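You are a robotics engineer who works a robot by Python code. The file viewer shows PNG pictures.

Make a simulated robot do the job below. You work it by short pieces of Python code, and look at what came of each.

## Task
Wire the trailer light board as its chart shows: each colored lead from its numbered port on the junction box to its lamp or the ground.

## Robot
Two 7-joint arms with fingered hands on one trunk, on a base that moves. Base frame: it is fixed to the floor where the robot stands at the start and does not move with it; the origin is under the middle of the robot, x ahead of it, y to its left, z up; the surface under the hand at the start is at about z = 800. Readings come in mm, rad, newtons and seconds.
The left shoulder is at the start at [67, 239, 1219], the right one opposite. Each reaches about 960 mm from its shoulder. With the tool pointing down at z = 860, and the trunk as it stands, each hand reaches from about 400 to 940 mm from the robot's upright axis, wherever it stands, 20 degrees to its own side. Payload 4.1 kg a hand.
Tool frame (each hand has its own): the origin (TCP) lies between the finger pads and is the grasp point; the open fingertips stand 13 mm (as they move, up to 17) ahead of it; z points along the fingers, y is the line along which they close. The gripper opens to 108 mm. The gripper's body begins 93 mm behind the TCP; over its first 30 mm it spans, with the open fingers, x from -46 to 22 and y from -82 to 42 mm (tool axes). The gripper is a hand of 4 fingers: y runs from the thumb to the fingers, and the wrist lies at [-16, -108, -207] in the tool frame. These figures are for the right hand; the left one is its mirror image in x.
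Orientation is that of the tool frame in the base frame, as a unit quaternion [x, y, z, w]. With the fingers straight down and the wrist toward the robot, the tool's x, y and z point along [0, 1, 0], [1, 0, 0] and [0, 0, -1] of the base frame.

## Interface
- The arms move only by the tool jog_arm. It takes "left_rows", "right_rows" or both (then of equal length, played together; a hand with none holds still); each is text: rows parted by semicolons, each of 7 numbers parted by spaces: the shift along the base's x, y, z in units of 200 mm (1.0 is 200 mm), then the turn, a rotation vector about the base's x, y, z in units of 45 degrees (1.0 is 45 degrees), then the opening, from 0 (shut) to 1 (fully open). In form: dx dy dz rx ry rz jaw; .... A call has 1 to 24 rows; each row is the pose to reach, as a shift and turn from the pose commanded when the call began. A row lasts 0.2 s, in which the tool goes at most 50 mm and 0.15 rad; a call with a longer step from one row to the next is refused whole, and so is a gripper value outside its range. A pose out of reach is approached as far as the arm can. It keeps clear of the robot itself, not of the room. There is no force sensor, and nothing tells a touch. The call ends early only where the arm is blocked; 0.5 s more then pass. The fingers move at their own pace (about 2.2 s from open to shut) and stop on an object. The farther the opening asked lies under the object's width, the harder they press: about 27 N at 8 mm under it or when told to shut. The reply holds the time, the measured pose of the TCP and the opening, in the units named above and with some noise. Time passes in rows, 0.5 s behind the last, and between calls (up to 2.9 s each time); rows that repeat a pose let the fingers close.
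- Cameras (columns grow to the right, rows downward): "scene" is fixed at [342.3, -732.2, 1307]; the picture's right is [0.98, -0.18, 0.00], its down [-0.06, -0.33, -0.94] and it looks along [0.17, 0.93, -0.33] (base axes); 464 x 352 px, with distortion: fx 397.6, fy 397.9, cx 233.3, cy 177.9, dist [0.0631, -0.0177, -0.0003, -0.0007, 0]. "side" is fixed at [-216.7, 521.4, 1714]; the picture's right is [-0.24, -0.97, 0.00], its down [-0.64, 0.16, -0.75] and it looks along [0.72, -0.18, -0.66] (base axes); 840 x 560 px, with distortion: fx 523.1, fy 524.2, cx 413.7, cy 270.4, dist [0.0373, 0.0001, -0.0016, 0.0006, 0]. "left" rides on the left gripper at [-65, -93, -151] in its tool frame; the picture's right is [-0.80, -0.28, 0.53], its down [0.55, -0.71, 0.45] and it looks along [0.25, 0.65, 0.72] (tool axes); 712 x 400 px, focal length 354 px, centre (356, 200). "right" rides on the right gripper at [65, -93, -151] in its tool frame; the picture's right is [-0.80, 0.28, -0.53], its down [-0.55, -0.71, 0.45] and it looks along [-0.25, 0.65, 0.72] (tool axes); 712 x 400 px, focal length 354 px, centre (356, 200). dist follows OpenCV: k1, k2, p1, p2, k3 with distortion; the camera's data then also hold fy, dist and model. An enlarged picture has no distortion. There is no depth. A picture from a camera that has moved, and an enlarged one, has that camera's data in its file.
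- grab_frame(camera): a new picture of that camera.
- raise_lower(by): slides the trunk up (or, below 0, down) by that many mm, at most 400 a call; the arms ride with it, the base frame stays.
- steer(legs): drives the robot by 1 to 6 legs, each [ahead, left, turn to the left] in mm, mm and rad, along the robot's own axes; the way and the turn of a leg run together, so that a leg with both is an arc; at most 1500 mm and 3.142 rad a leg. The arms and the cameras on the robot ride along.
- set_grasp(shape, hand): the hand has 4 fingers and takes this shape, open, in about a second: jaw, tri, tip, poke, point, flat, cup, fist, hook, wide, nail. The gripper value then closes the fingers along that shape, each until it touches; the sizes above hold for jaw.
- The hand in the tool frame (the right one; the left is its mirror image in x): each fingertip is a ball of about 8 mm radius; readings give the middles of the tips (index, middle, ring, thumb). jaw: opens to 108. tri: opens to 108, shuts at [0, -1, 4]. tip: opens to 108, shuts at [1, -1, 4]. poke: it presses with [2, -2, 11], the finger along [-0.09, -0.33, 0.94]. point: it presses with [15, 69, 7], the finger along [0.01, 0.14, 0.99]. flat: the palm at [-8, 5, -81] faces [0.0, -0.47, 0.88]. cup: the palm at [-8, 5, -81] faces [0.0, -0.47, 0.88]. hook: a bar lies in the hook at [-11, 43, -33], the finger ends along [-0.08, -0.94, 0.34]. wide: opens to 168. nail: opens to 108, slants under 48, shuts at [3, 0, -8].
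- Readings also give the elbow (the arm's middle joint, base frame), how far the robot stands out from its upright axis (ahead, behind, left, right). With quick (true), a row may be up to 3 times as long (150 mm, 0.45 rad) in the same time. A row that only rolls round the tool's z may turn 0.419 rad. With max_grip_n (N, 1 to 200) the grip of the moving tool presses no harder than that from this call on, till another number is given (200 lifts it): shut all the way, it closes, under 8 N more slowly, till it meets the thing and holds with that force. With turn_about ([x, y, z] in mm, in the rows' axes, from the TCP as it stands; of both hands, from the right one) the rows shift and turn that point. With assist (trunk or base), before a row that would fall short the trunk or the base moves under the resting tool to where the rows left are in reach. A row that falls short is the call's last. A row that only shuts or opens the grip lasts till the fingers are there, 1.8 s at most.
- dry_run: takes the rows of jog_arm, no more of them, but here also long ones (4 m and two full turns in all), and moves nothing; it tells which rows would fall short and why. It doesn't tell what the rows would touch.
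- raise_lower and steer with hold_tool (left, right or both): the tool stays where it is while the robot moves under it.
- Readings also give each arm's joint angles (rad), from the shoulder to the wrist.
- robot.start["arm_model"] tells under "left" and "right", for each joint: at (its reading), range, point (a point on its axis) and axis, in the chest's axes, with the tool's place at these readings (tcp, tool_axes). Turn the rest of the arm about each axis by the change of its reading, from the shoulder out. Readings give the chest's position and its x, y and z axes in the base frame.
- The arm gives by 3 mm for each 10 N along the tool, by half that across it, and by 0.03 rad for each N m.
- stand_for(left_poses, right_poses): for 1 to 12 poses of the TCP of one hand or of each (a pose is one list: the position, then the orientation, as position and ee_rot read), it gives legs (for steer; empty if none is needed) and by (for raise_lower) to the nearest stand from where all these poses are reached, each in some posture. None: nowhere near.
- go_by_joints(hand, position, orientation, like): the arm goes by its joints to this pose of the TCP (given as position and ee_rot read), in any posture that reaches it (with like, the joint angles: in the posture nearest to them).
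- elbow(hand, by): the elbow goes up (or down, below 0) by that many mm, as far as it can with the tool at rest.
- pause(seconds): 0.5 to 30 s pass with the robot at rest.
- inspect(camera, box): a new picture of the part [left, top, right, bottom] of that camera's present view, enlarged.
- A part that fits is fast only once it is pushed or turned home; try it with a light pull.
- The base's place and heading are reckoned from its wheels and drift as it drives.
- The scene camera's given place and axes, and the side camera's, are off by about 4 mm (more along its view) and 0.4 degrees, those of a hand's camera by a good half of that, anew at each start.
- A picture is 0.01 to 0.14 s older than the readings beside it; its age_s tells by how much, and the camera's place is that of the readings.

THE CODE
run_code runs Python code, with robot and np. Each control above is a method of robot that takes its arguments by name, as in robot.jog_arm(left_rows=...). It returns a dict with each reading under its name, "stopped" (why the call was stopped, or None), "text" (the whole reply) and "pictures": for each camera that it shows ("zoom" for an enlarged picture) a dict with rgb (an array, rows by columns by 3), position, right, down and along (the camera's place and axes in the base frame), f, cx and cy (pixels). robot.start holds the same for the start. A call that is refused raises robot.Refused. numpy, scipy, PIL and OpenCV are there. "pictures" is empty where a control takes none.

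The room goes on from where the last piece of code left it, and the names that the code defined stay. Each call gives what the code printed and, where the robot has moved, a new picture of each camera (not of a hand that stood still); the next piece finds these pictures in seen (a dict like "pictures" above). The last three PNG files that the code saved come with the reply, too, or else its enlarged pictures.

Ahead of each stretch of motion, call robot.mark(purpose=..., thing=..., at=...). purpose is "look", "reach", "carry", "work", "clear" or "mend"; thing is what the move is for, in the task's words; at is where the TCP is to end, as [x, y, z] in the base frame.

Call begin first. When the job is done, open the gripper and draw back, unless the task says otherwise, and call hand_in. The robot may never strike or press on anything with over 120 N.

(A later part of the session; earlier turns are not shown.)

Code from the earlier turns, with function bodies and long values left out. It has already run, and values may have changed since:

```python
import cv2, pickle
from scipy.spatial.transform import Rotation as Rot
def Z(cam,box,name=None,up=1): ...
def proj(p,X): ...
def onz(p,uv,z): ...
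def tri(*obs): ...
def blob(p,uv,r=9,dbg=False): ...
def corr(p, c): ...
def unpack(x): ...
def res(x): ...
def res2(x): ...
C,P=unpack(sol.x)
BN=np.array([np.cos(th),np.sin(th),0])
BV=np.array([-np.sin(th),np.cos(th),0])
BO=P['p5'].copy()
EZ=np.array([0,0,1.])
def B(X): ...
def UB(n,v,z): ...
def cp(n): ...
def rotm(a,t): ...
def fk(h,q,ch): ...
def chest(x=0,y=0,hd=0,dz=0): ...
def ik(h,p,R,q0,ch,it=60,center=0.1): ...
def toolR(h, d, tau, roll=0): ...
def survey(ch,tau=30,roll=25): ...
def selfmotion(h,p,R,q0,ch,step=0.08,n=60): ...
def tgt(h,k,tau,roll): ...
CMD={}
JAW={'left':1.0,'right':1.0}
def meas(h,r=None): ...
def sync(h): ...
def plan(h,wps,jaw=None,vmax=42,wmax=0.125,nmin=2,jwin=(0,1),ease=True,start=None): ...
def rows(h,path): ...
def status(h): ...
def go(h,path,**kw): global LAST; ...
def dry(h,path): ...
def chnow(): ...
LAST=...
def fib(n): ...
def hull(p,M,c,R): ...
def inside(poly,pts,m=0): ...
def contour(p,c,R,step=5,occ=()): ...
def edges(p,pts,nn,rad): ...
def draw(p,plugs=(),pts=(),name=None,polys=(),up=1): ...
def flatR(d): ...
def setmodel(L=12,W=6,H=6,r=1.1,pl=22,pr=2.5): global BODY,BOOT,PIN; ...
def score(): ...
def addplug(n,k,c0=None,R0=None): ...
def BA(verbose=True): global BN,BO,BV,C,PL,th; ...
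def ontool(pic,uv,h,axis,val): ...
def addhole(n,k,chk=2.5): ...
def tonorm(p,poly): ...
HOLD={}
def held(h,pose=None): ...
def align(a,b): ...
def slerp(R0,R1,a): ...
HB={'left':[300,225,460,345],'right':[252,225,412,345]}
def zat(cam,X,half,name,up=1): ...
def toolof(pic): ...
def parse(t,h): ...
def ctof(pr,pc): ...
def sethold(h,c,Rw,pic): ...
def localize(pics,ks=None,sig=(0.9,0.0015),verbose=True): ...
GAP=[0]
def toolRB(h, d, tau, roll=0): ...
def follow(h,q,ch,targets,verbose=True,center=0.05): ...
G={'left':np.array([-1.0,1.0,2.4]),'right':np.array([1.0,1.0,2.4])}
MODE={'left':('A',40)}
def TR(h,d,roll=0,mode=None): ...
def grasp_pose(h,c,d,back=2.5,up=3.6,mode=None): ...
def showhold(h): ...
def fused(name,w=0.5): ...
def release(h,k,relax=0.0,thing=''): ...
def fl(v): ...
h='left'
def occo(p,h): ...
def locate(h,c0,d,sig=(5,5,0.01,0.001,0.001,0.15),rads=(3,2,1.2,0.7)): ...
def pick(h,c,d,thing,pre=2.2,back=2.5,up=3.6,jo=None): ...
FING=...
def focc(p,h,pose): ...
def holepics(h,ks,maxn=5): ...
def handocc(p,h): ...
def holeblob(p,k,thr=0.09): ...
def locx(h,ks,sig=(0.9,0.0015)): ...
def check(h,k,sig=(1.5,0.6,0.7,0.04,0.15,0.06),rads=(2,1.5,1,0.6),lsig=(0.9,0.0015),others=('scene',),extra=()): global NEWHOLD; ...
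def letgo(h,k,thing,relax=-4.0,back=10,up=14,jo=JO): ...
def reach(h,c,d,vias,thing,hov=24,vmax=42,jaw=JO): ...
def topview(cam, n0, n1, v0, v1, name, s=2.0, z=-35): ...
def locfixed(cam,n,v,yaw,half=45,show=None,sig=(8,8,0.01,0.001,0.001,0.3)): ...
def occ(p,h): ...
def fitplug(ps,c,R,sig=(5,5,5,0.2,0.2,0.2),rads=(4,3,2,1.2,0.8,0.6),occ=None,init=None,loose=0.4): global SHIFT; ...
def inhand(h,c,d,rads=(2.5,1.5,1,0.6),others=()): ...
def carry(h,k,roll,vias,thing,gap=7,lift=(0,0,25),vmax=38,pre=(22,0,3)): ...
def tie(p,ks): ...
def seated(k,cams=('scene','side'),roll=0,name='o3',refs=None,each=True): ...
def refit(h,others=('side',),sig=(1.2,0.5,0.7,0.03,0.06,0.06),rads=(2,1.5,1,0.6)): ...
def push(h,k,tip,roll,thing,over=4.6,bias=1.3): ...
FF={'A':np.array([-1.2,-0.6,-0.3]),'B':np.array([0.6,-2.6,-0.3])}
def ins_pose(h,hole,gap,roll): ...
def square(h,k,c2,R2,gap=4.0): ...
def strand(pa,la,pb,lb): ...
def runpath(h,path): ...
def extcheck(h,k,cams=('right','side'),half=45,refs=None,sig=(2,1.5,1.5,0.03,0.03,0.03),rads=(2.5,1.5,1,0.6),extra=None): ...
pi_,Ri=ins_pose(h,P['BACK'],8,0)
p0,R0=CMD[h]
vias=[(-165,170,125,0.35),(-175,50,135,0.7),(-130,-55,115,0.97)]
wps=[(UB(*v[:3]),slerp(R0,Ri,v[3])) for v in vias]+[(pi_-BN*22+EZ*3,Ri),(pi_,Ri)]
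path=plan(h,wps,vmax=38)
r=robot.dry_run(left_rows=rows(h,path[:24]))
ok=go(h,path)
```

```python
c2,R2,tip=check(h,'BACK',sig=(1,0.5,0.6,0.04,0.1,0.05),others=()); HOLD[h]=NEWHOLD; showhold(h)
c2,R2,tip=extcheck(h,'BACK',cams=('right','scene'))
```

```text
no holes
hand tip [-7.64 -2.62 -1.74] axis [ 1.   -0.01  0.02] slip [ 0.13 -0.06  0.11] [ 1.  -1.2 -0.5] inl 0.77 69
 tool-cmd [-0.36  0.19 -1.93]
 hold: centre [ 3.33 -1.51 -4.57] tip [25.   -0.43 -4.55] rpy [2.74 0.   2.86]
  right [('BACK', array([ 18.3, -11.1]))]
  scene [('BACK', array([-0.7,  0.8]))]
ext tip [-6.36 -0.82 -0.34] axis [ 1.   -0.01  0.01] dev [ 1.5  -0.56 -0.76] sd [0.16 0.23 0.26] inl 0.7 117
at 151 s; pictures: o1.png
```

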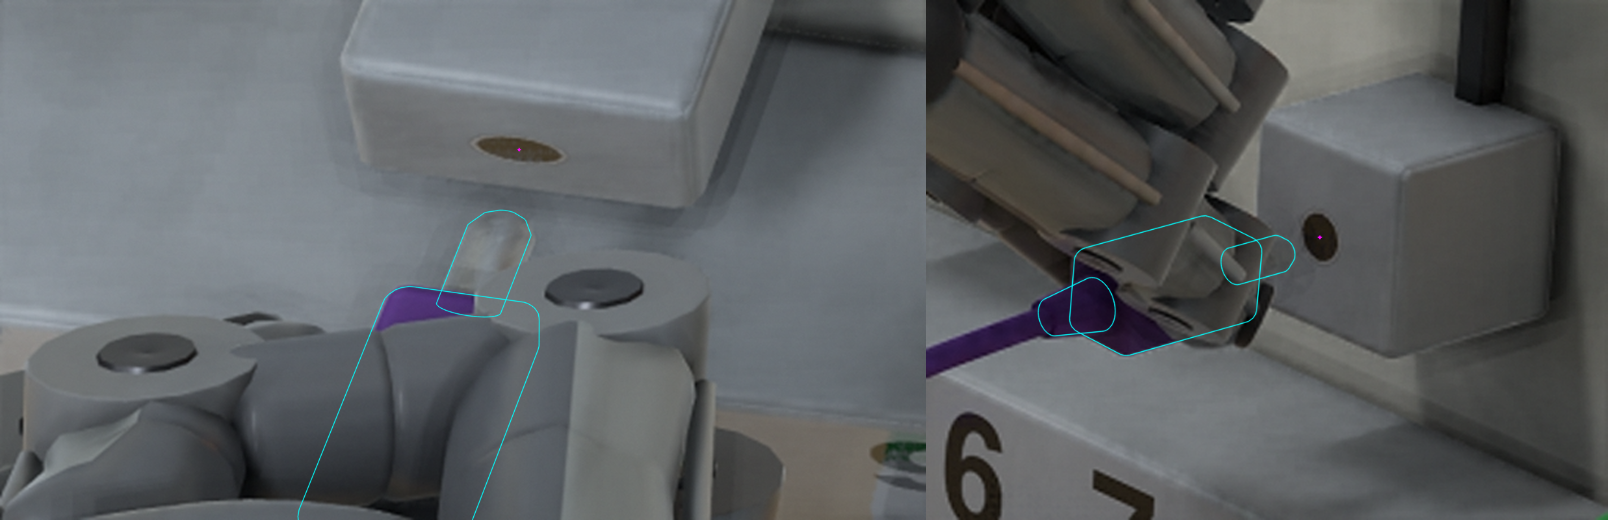

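```python
ok=push(h,'BACK',tip,0,"purple plug into the backup lamp socket",over=4.5,bias=1.2)
zat('right',P['BACK']-BN*10,45,'a1'); zat('scene',P['BACK']-BN*10,45,'a2'); Z(h,[280,200,480,370],'a3')
```

```text
left B [ -2.71 -83.05  80.26] err [-3.27 -0.91  2.81] rot err [-0.23  0.26  0.01] w 10.7 q [ 0.47  0.7  -0.68  1.77  0.45 -0.74 -0.58] elbow [-341.  304.  204.] chest z 1297.6
  tips [-1.1, 9.3, 3.2] [-0.8, -11.0, 2.5] clock 152.6
at 153 s; pictures: scene, left, side, a1.png, a2.png, a3.png
```

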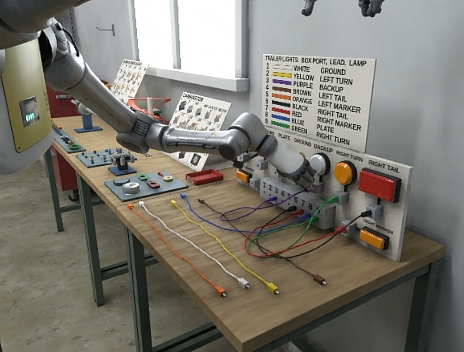

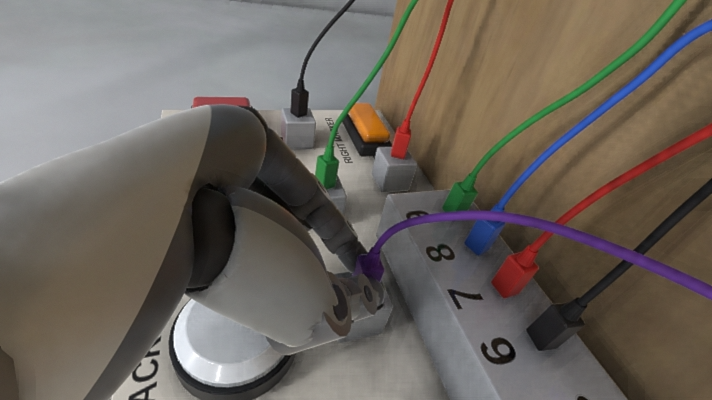

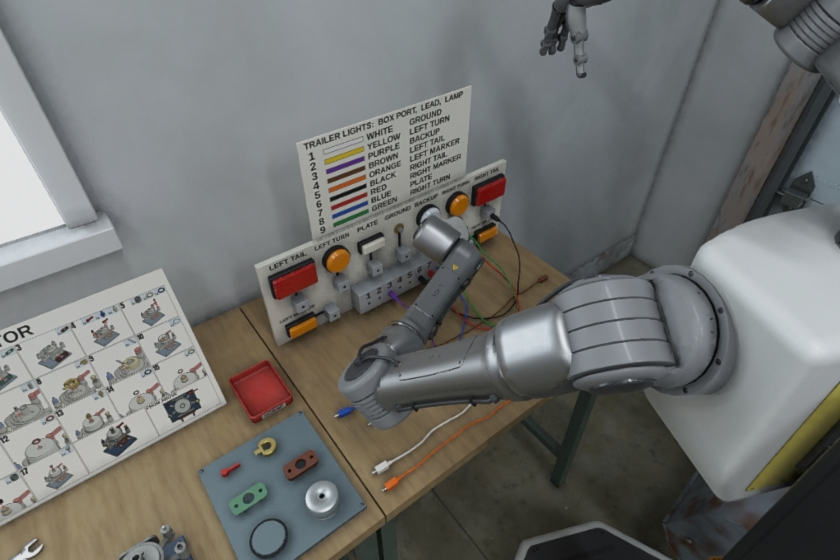

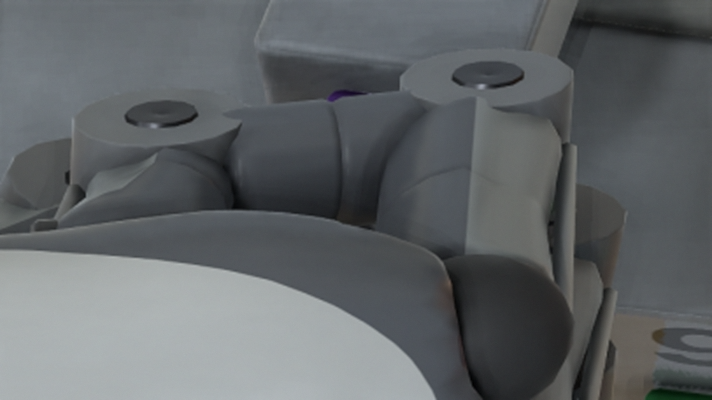

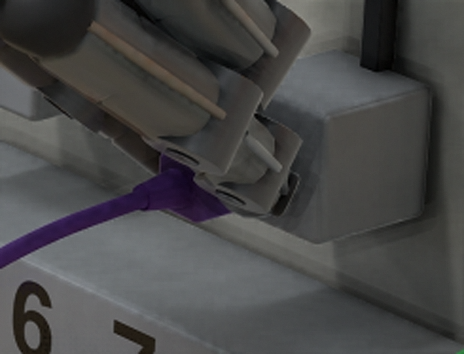

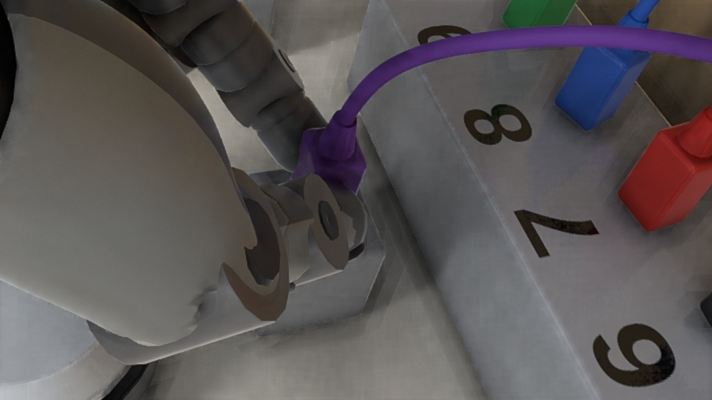

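```python
ok=letgo(h,'BACK',"purple plug in the backup lamp socket",relax=-4.8)
seated('BACK',cams=('scene',),roll=0)
Z(h,[250,200,480,400],'a3')
topview('side',-420,20,-100,420,'t1',s=2.0)
```

```text
left B [-24.1  -82.08  87.86] err [ 0.21 -0.53  0.71] rot err [-0.11  0.13  0.06] w 21.4 q [ 0.43  0.7  -0.65  1.86  0.41 -0.8  -0.55] elbow [-351.  311.  195.] chest z 1298.7
  tips [-0.4, 18.7, 3.5] [0.7, -20.0, 2.0] clock 154.7
BACK ['scene'] depth 9.69 off [-0.   -0.01] rot [ 0.3 -0.3 -0. ] inl 0.71 106
at 155 s; pictures: scene, left, side, o3.png, a3.png, t1.png
```

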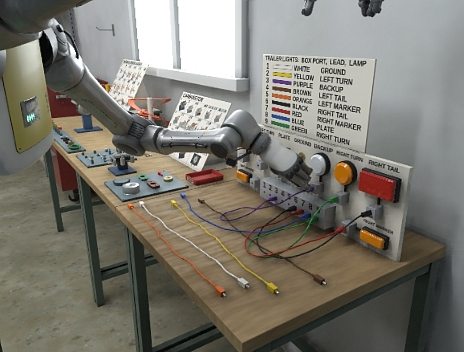

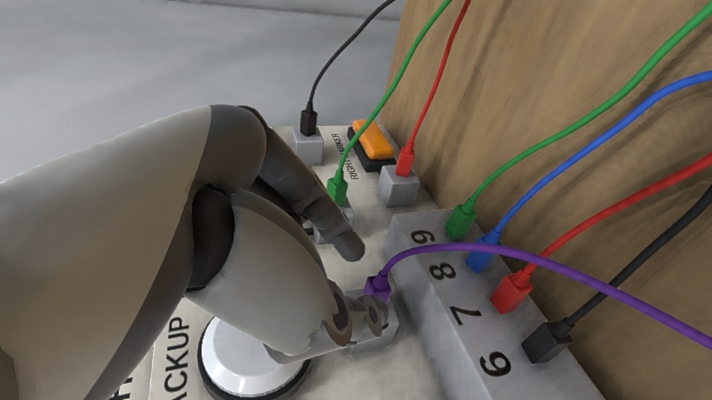

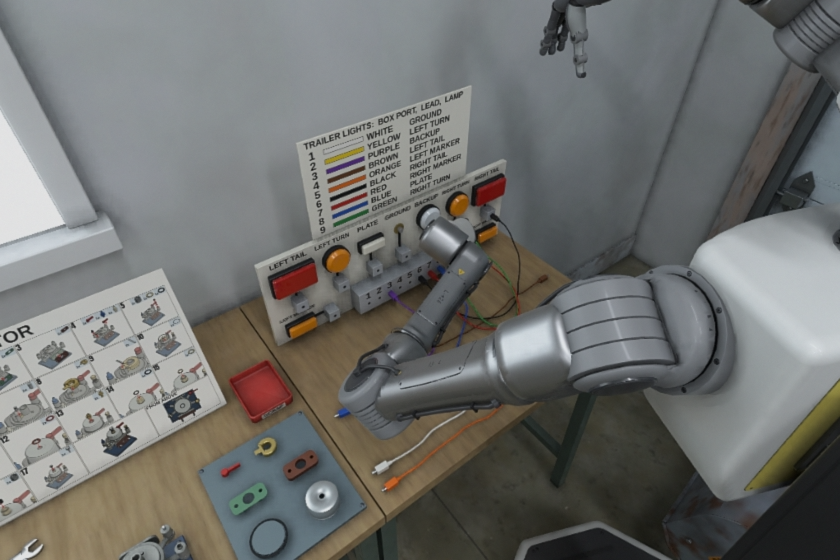

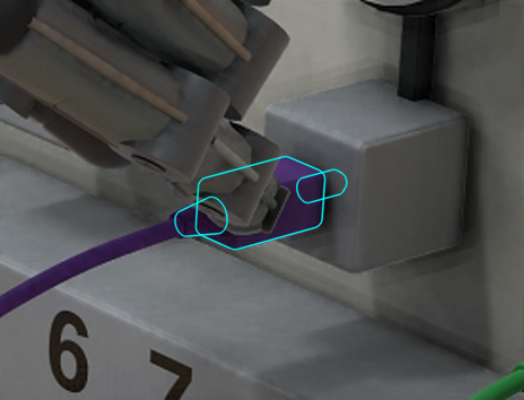

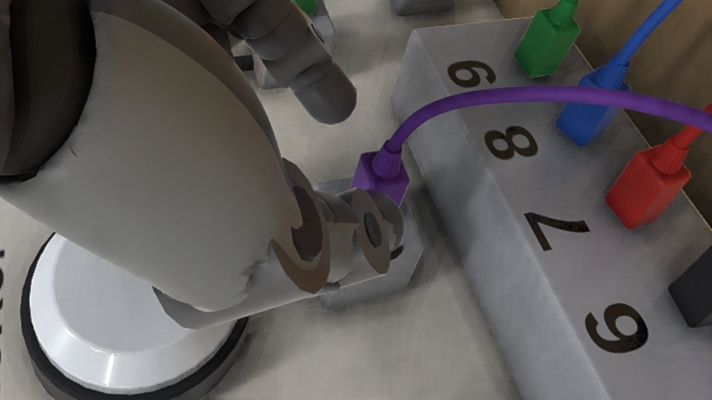

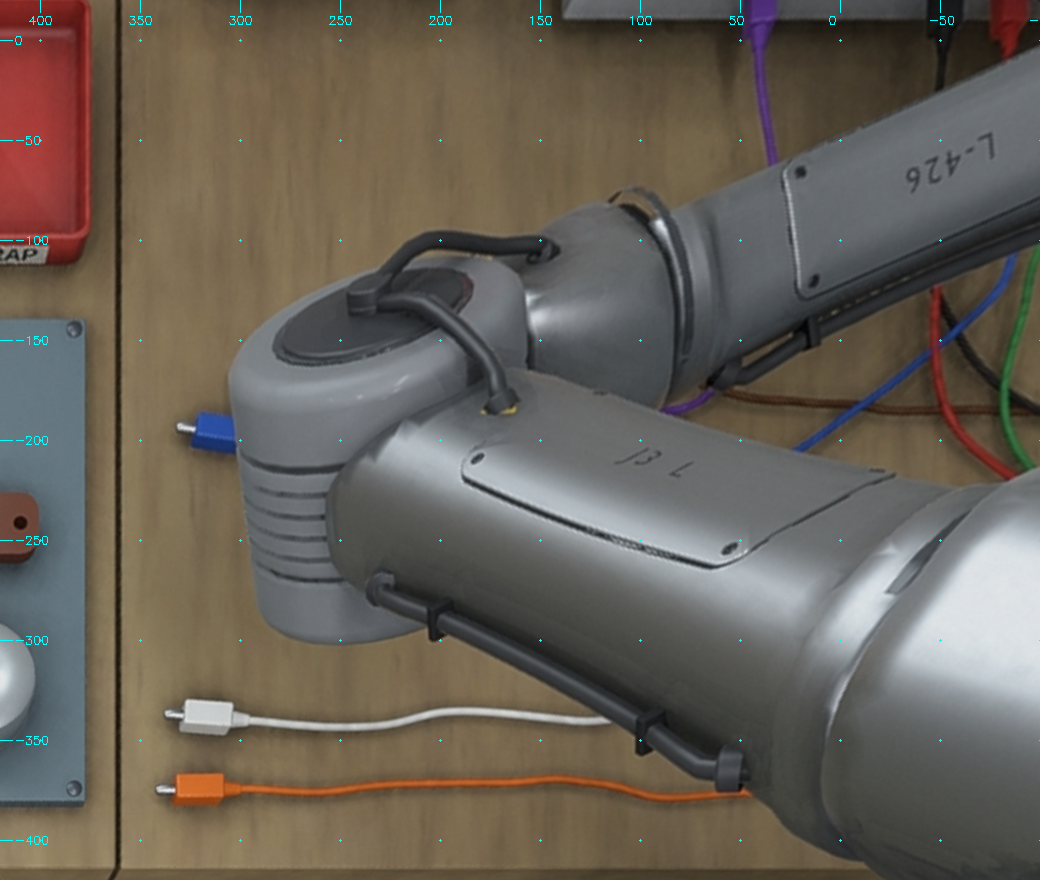

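```python
Z('scene',[150,170,330,306],'a1',2); topview('scene',-420,20,-360,380,'t1',s=1.7); Z('right',[0,0,712,400],'a2',2)
```

```text
at 155 s; pictures: a1.png, t1.png, a2.png
```

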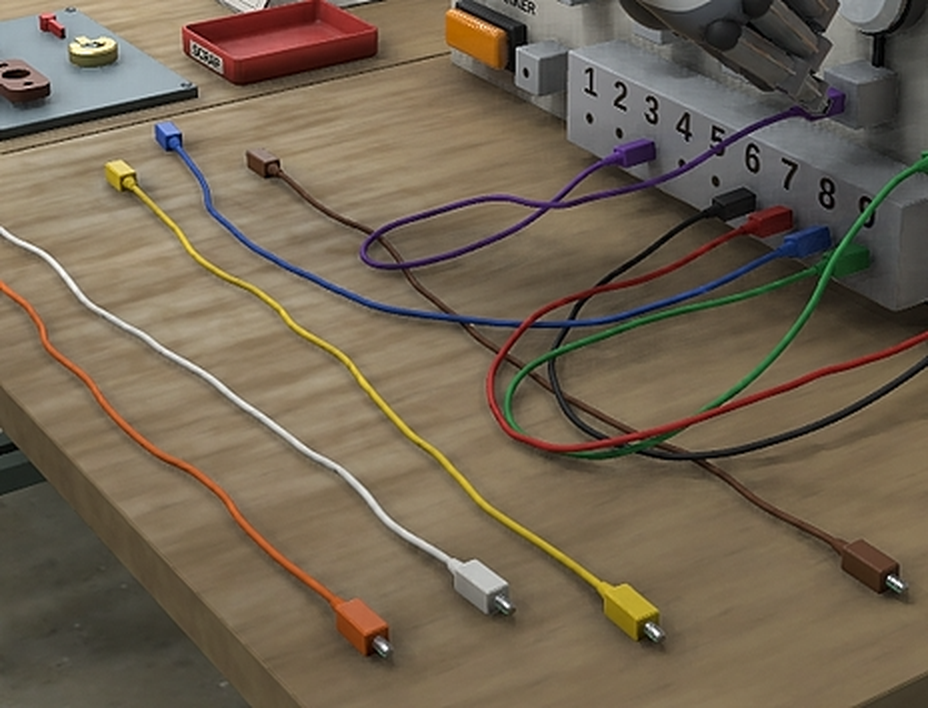

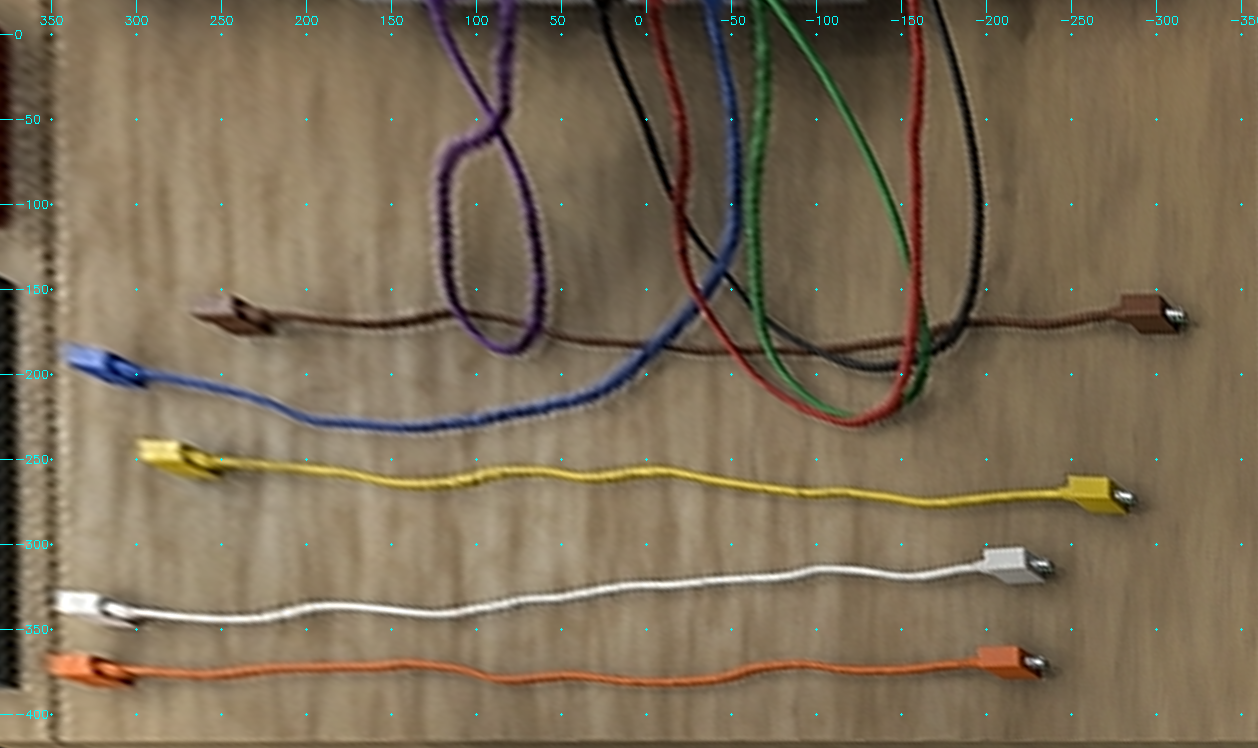

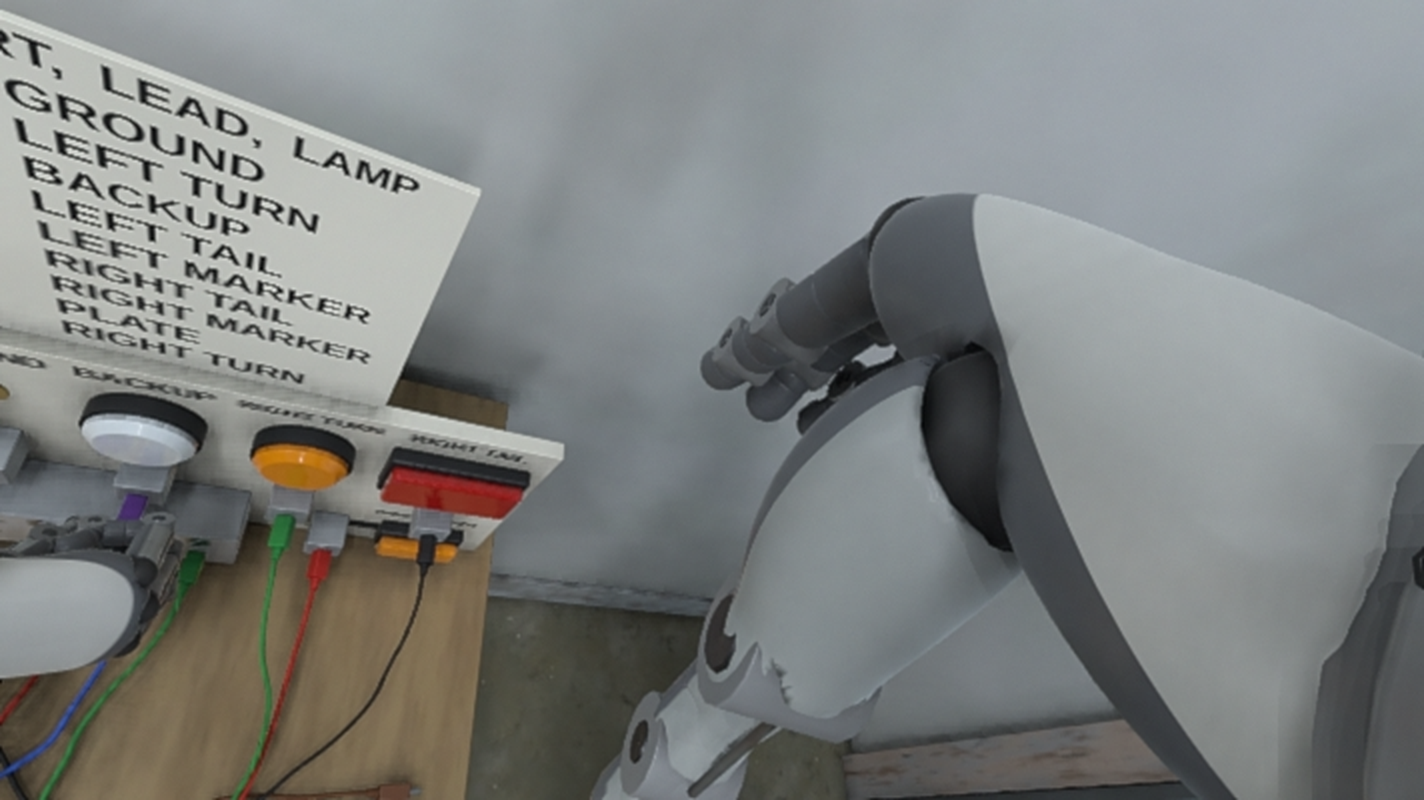

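```python
print(FING)
pl=Z('left',[300,150,712,400],'a1',2); ps=Z('scene',[205,170,325,260],'a2',2)
def colmask(p,lo,hi,smin=70,vmin=35):
    hsv=cv2.cvtColor(p['rgb'],cv2.COLOR_RGB2HSV); m=(hsv[...,0]>=lo)&(hsv[...,0]<=hi)&(hsv[...,1]>smin)&(hsv[...,2]>vmin); return m
def carve(pics,lo,hi,box,step=2.0,**kw):
    n=np.arange(box[0],box[1],step); v=np.arange(box[2],box[3],step); z=np.arange(box[4],box[5],step)
    Gd=np.stack(np.meshgrid(n,v,z,indexing='ij'),-1).reshape(-1,3); X=BO+Gd[:,:1]*BN+Gd[:,1:2]*BV+Gd[:,2:]*EZ
    ok=np.ones(len(X),bool)
    for p in pics:
        m=colmask(p,lo,hi,**kw); uv=proj(cp(p),X[ok]).astype(int); H,W=m.shape
        ins=(uv[:,0]>=0)&(uv[:,0]<W)&(uv[:,1]>=0)&(uv[:,1]<H); r=np.zeros(len(uv),bool); r[ins]=m[uv[ins,1],uv[ins,0]]
        ok[np.where(ok)[0]]=r
    return Gd[ok]
pts=carve([pl,ps],125,150,(-220,10,-110,130,-38,90))
for n0 in range(0,-220,-15):
    q=pts[(pts[:,0]<=n0)&(pts[:,0]>n0-6)]
    if len(q): print(n0,q.mean(0).round(0),q.std(0).round(0),len(q))
```

```text
[[((-0.9, -11.2, 2.0), 8.8), ((0, -27, -14), 11.5)], [((0, -27, -14), 12), ((1, -41, -52), 16)], [((1, -41, -52), 16), ((0, -45, -100), 18)], [((-1.1, 10.1, 2.4), 7.8), ((-2.5, 21, -13), 9.5)], [((-2.5, 21, -13), 9.5), ((-4.5, 31, -39), 10.5)], [((-4.5, 31, -39), 10.5), ((-9, 20, -85), 11)], [((10, -3, -55), 9), ((10, 8, -38), 10)], [((10, 8, -38), 10), ((10, 32, -38), 10)], [((27, -5, -62), 9), ((28, 8, -42), 10)], [((28, 8, -42), 10), ((28, 32, -42), 10)]]
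0 [ -2. -88.  71.] [2. 4. 3.] 35
-15 [-18. -80.  73.] [2. 3. 2.] 37
-30 [-32. -80.  72.] [2. 1. 1.] 8
-45 [-48. -75.  66.] [2. 1. 1.] 10
-60 [-62. -64.  53.] [2. 2. 3.] 19
-75 [-78. -36.  30.] [2. 7. 4.] 46
-90 [-92. -25.  45.] [ 2. 10.  8.] 97
at 155 s; pictures: a1.png, a2.png
```

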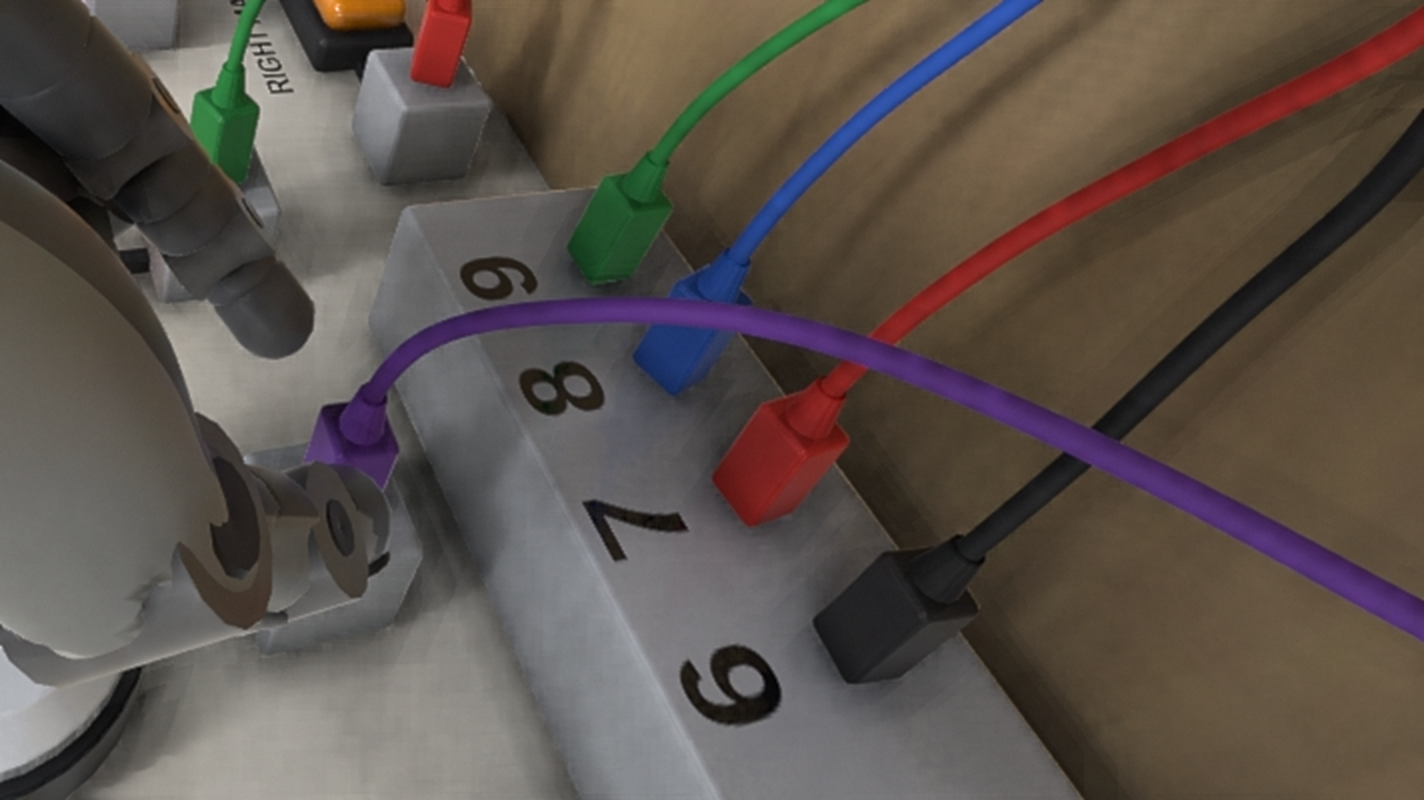

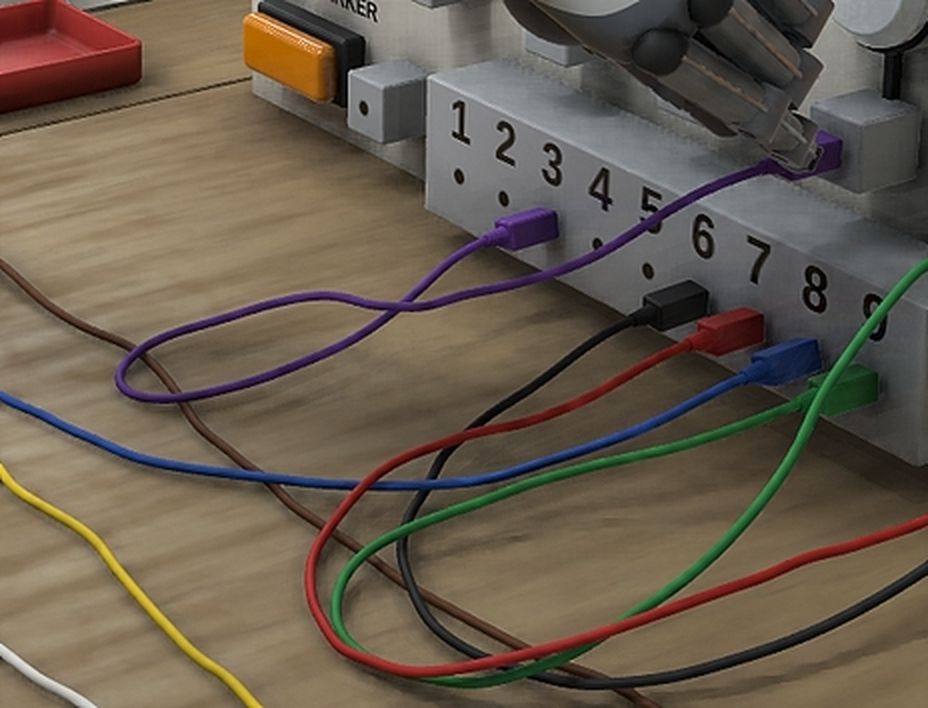

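```python
c,d=locfixed('scene',-167,-299,-90,show='o1')
MODE[h]=('A',40)
pg,Rg=grasp_pose(h,c,d); p0,R0=CMD[h]
print(np.degrees(Rot.from_matrix(Rg@R0.T).as_rotvec()))
q=np.array(LAST['left_joint angles']); ch=chnow()
vias=[(-55,-90,130,0.04),(-120,-190,120,0.5),(-160,-280,50,0.92)]
Ri=TR(h,BN,2)
T=[('v%d'%i,UB(*v[:3]),slerp(R0,Rg,v[3])) for i,v in enumerate(vias)]+[('g',pg,Rg)]
cv=[(-230,-290,0,0.15),(-290,-230,35,0.45),(-285,-110,100,0.8),(-180,0,115,1),(-80,30,55,1),(-20,30,4,1)]
T+=[('c%d'%i,UB(*v[:3]),slerp(Rg,Ri,v[3])) for i,v in enumerate(cv)]
follow(h,q,ch,T)
```

```text
plug [-167.42 -298.81  -33.  ] yaw -89.7 inl 0.89
[-86.66  38.06  73.84]
v0 err 0 mg 0.52 [ 0.43  0.7  -0.62  1.99  0.39 -0.93 -0.43] elbow [-351.  310.  197.]
v1 err 0 mg 0.53 [ 0.37  0.22 -0.48  1.93  0.09 -1.17  0.29] elbow [-422.  168.  119.]
v2 err 0 mg 0.38 [ 0.29 -0.03 -0.5   1.67 -0.16 -1.03  1.13] elbow [-489.   96.  101.]
g err 0 mg 0.4 [ 0.3   0.05 -0.65  1.45 -0.24 -0.83  1.54] elbow [-478.  120.  100.]
c0 err 0 mg 0.42 [ 0.21  0.02 -0.8   1.6  -0.53 -1.1   1.88] elbow [-517.  121.   89.]
c1 err 0 mg 0.3 [ 0.06 -0.1  -0.89  1.71 -0.88 -1.52  2.17] elbow [-589.  105.   83.]
c2 err 0 mg 0.15 [-0.03 -0.25 -0.72  1.87 -1.17 -1.82  2.2 ] elbow [-636.   67.   94.]
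c3 err 0 mg 0.15 [ 0.16 -0.23 -0.31  1.84 -1.12 -1.85  2.16] elbow [-564.   56.   98.]
c4 err 0 mg 0.18 [ 0.28 -0.12 -0.13  1.56 -0.95 -1.66  2.28] elbow [-503.   77.  102.]
c5 err 0 mg 0.29 [ 0.38 -0.06 -0.08  1.27 -0.89 -1.52  2.42] elbow [-459.   79.  115.]
at 155 s; pictures: o1.png
```

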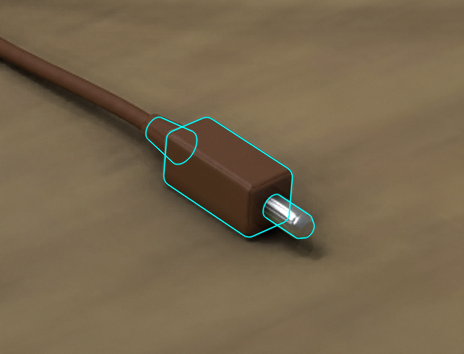

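```python
ch_=[(t[1],t[2],0.21) for t in T]
r=robot.dry_run(left_rows=rows(h,ch_)); print(r['text'])
print(LAST['stands out'],LAST['chest position'])
```

```text
every row is in reach
left fingertips at the last pose, as now bent (base frame): [[660.0, 345.0, 839.0], [628.0, 308.0, 879.0], [613.0, 298.0, 872.0], [674.0, 308.0, 841.0]]
[756.0, 289.0, 542.0, 372.0] [5.2, 1.0, 1298.7]
at 155 s; pictures: scene, side
```

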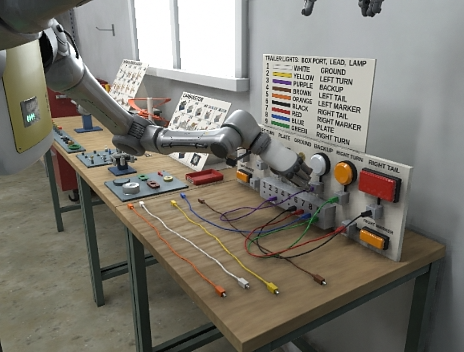

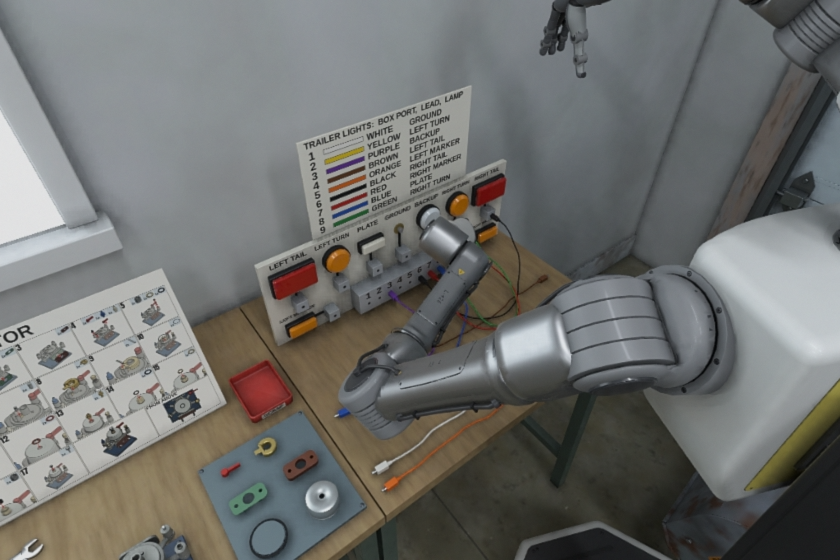

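```python
ok=reach(h,c,d,vias,"brown lead's right plug")
if ok: c,d=locate(h,c,d)
```

```text
left B [-168.15 -289.67   -3.44] err [0.32 0.34 0.77] rot err [ 0.12  0.27 -0.01] w 21.4 q [ 0.36  0.18 -0.79  1.55 -0.19 -0.92  1.7 ] elbow [-440.  149.  110.] chest z 1297.8
  tips [-0.4, 18.7, 3.5] [0.7, -20.0, 2.0] clock 159.8
plug [-167.72 -298.57  -33.  ] yaw -89.5 moved [-0.24 -0.3 ] inl 0.92 91 cmd-tool [ 0.53 -0.41  0.08]
at 160 s; pictures: scene, left, side, a.png, o1.png
```

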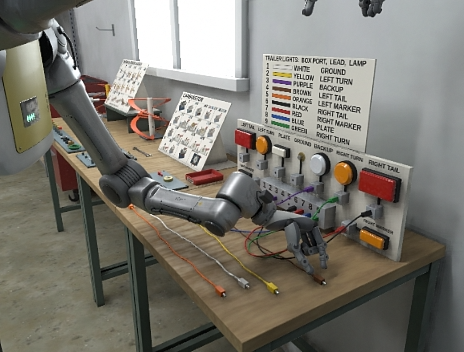

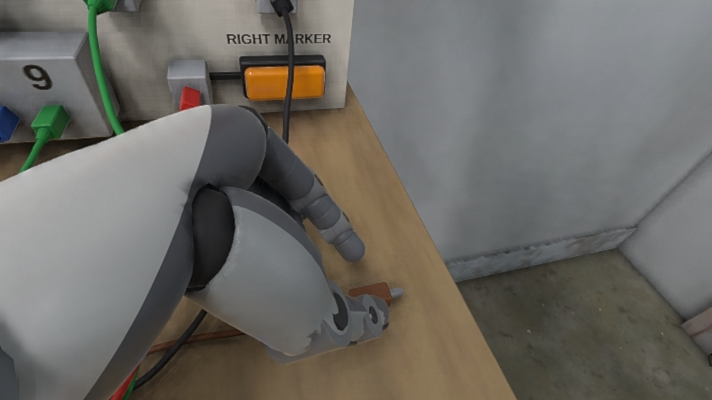

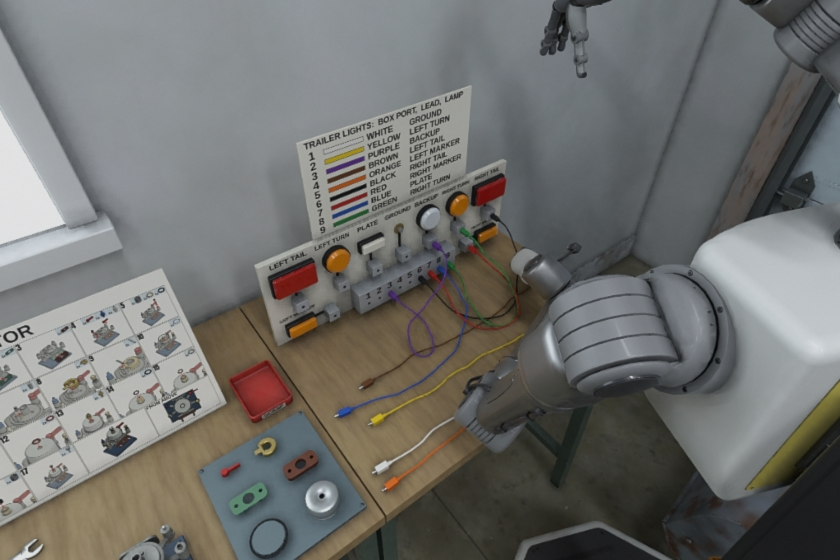

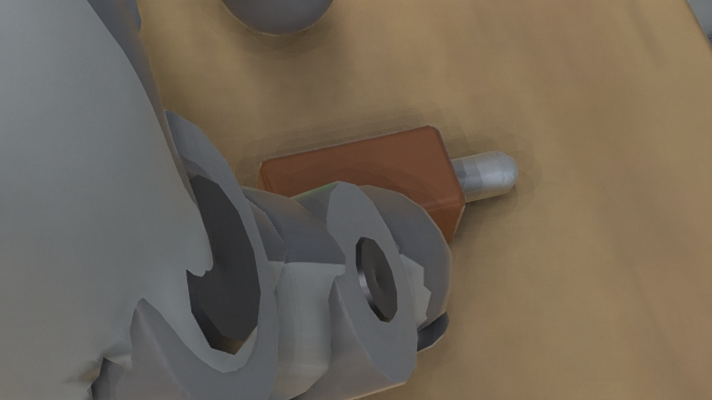

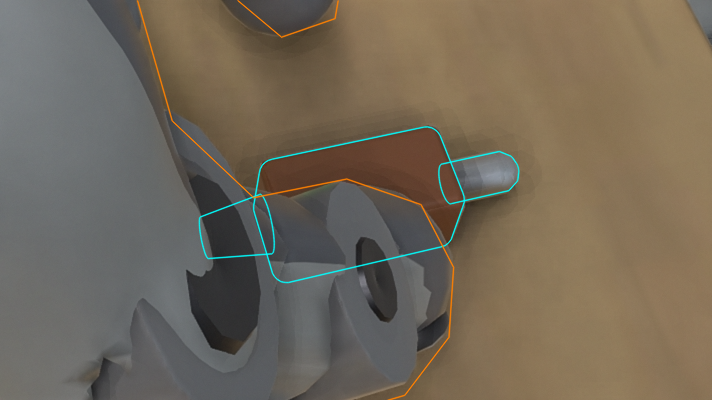

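```python
pg,Rg=pick(h,c,d,"brown lead's right plug",pre=2.2,back=2.8,up=3.6)
inhand(h,c,d,others=('scene',))
```

```text
left B [-168.36 -293.27  -27.64] err [-0.13  0.61  0.57] rot err [ 0.03  0.2  -0.07] w 15.8 q [ 0.38  0.19 -0.83  1.48 -0.22 -0.86  1.78] elbow [-432.  150.  114.] chest z 1299.0
  tips [-3.2, 10.6, 2.7] [-1.0, -11.0, 1.8] clock 161.8
 hold: centre [ 5.27  0.95 -5.19] tip [26.92 -0.53 -5.26] rpy [ 0.33  0.18 -3.92]
 fit [ 0.65 -0.05  0.14] shift [ 0.07 -0.11  0.05] inl 0.85 148
at 162 s; pictures: scene, left, side, o2.png
```

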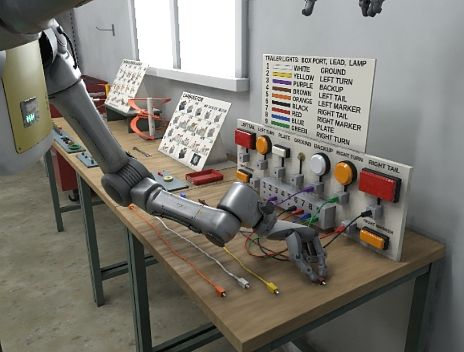

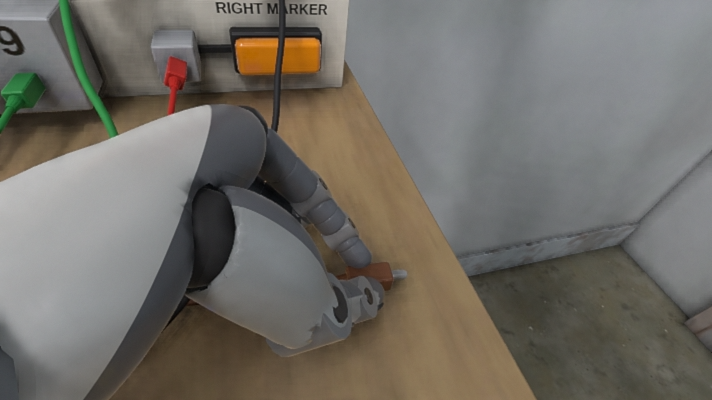

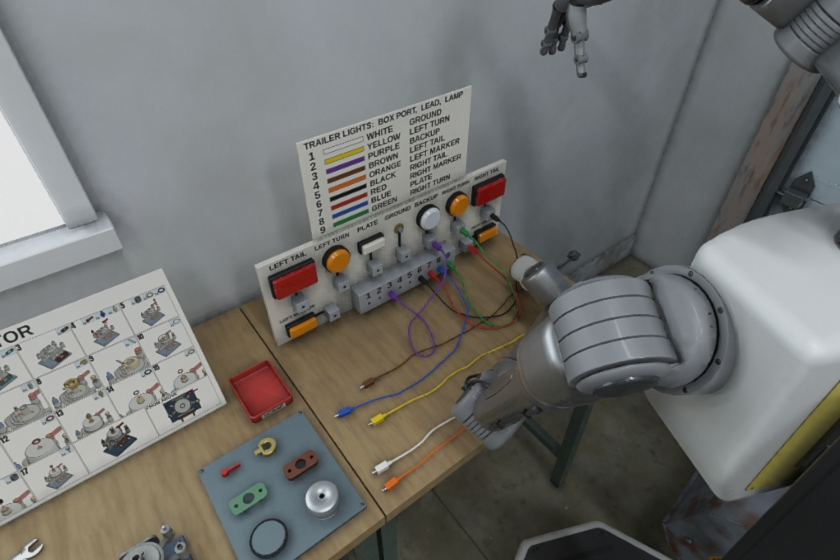

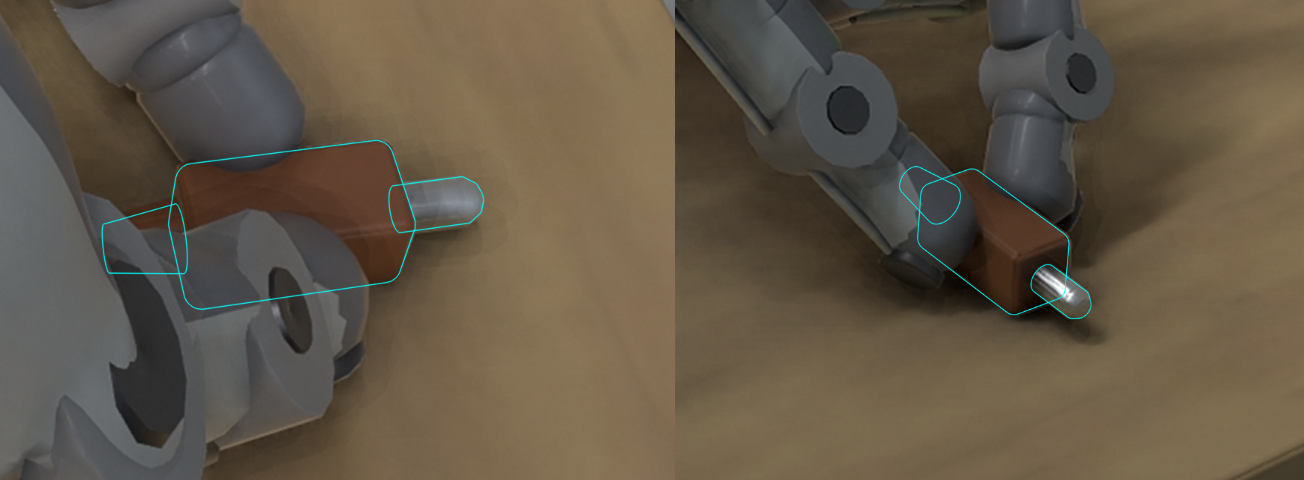

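```python
pi_,Ri=ins_pose(h,P['p4'],7,2); p0,R0=CMD[h]
wps=[(p0+EZ*14-BN*6,R0)]+[(UB(*v[:3]),slerp(R0,Ri,v[3])) for v in [(-235,-283,2,0.12),(-290,-230,35,0.4),(-285,-130,95,0.72)]]
path=plan(h,wps,vmax=36); print(len(path))
robot.mark(purpose="carry",thing="brown lead to port 4",at=fl(pi_))
ok=runpath(h,path)
Z('scene',[130,130,330,282],'a1',2); Z('side',[300,230,580,420],'a2')
```

```text
13
left B [-285.54 -131.06   95.86] err [-0.54 -1.06  0.86] rot err [-0.11  0.15  0.08] w 10.8 q [ 0.13 -0.08 -0.89  1.88 -0.95 -2.02  2.33] elbow [-564.  103.   88.] chest z 1299.2
  tips [-0.8, 11.5, 3.7] [-0.9, -9.7, 2.5] clock 165.0
at 165 s; pictures: scene, left, side, a1.png, a2.png
```

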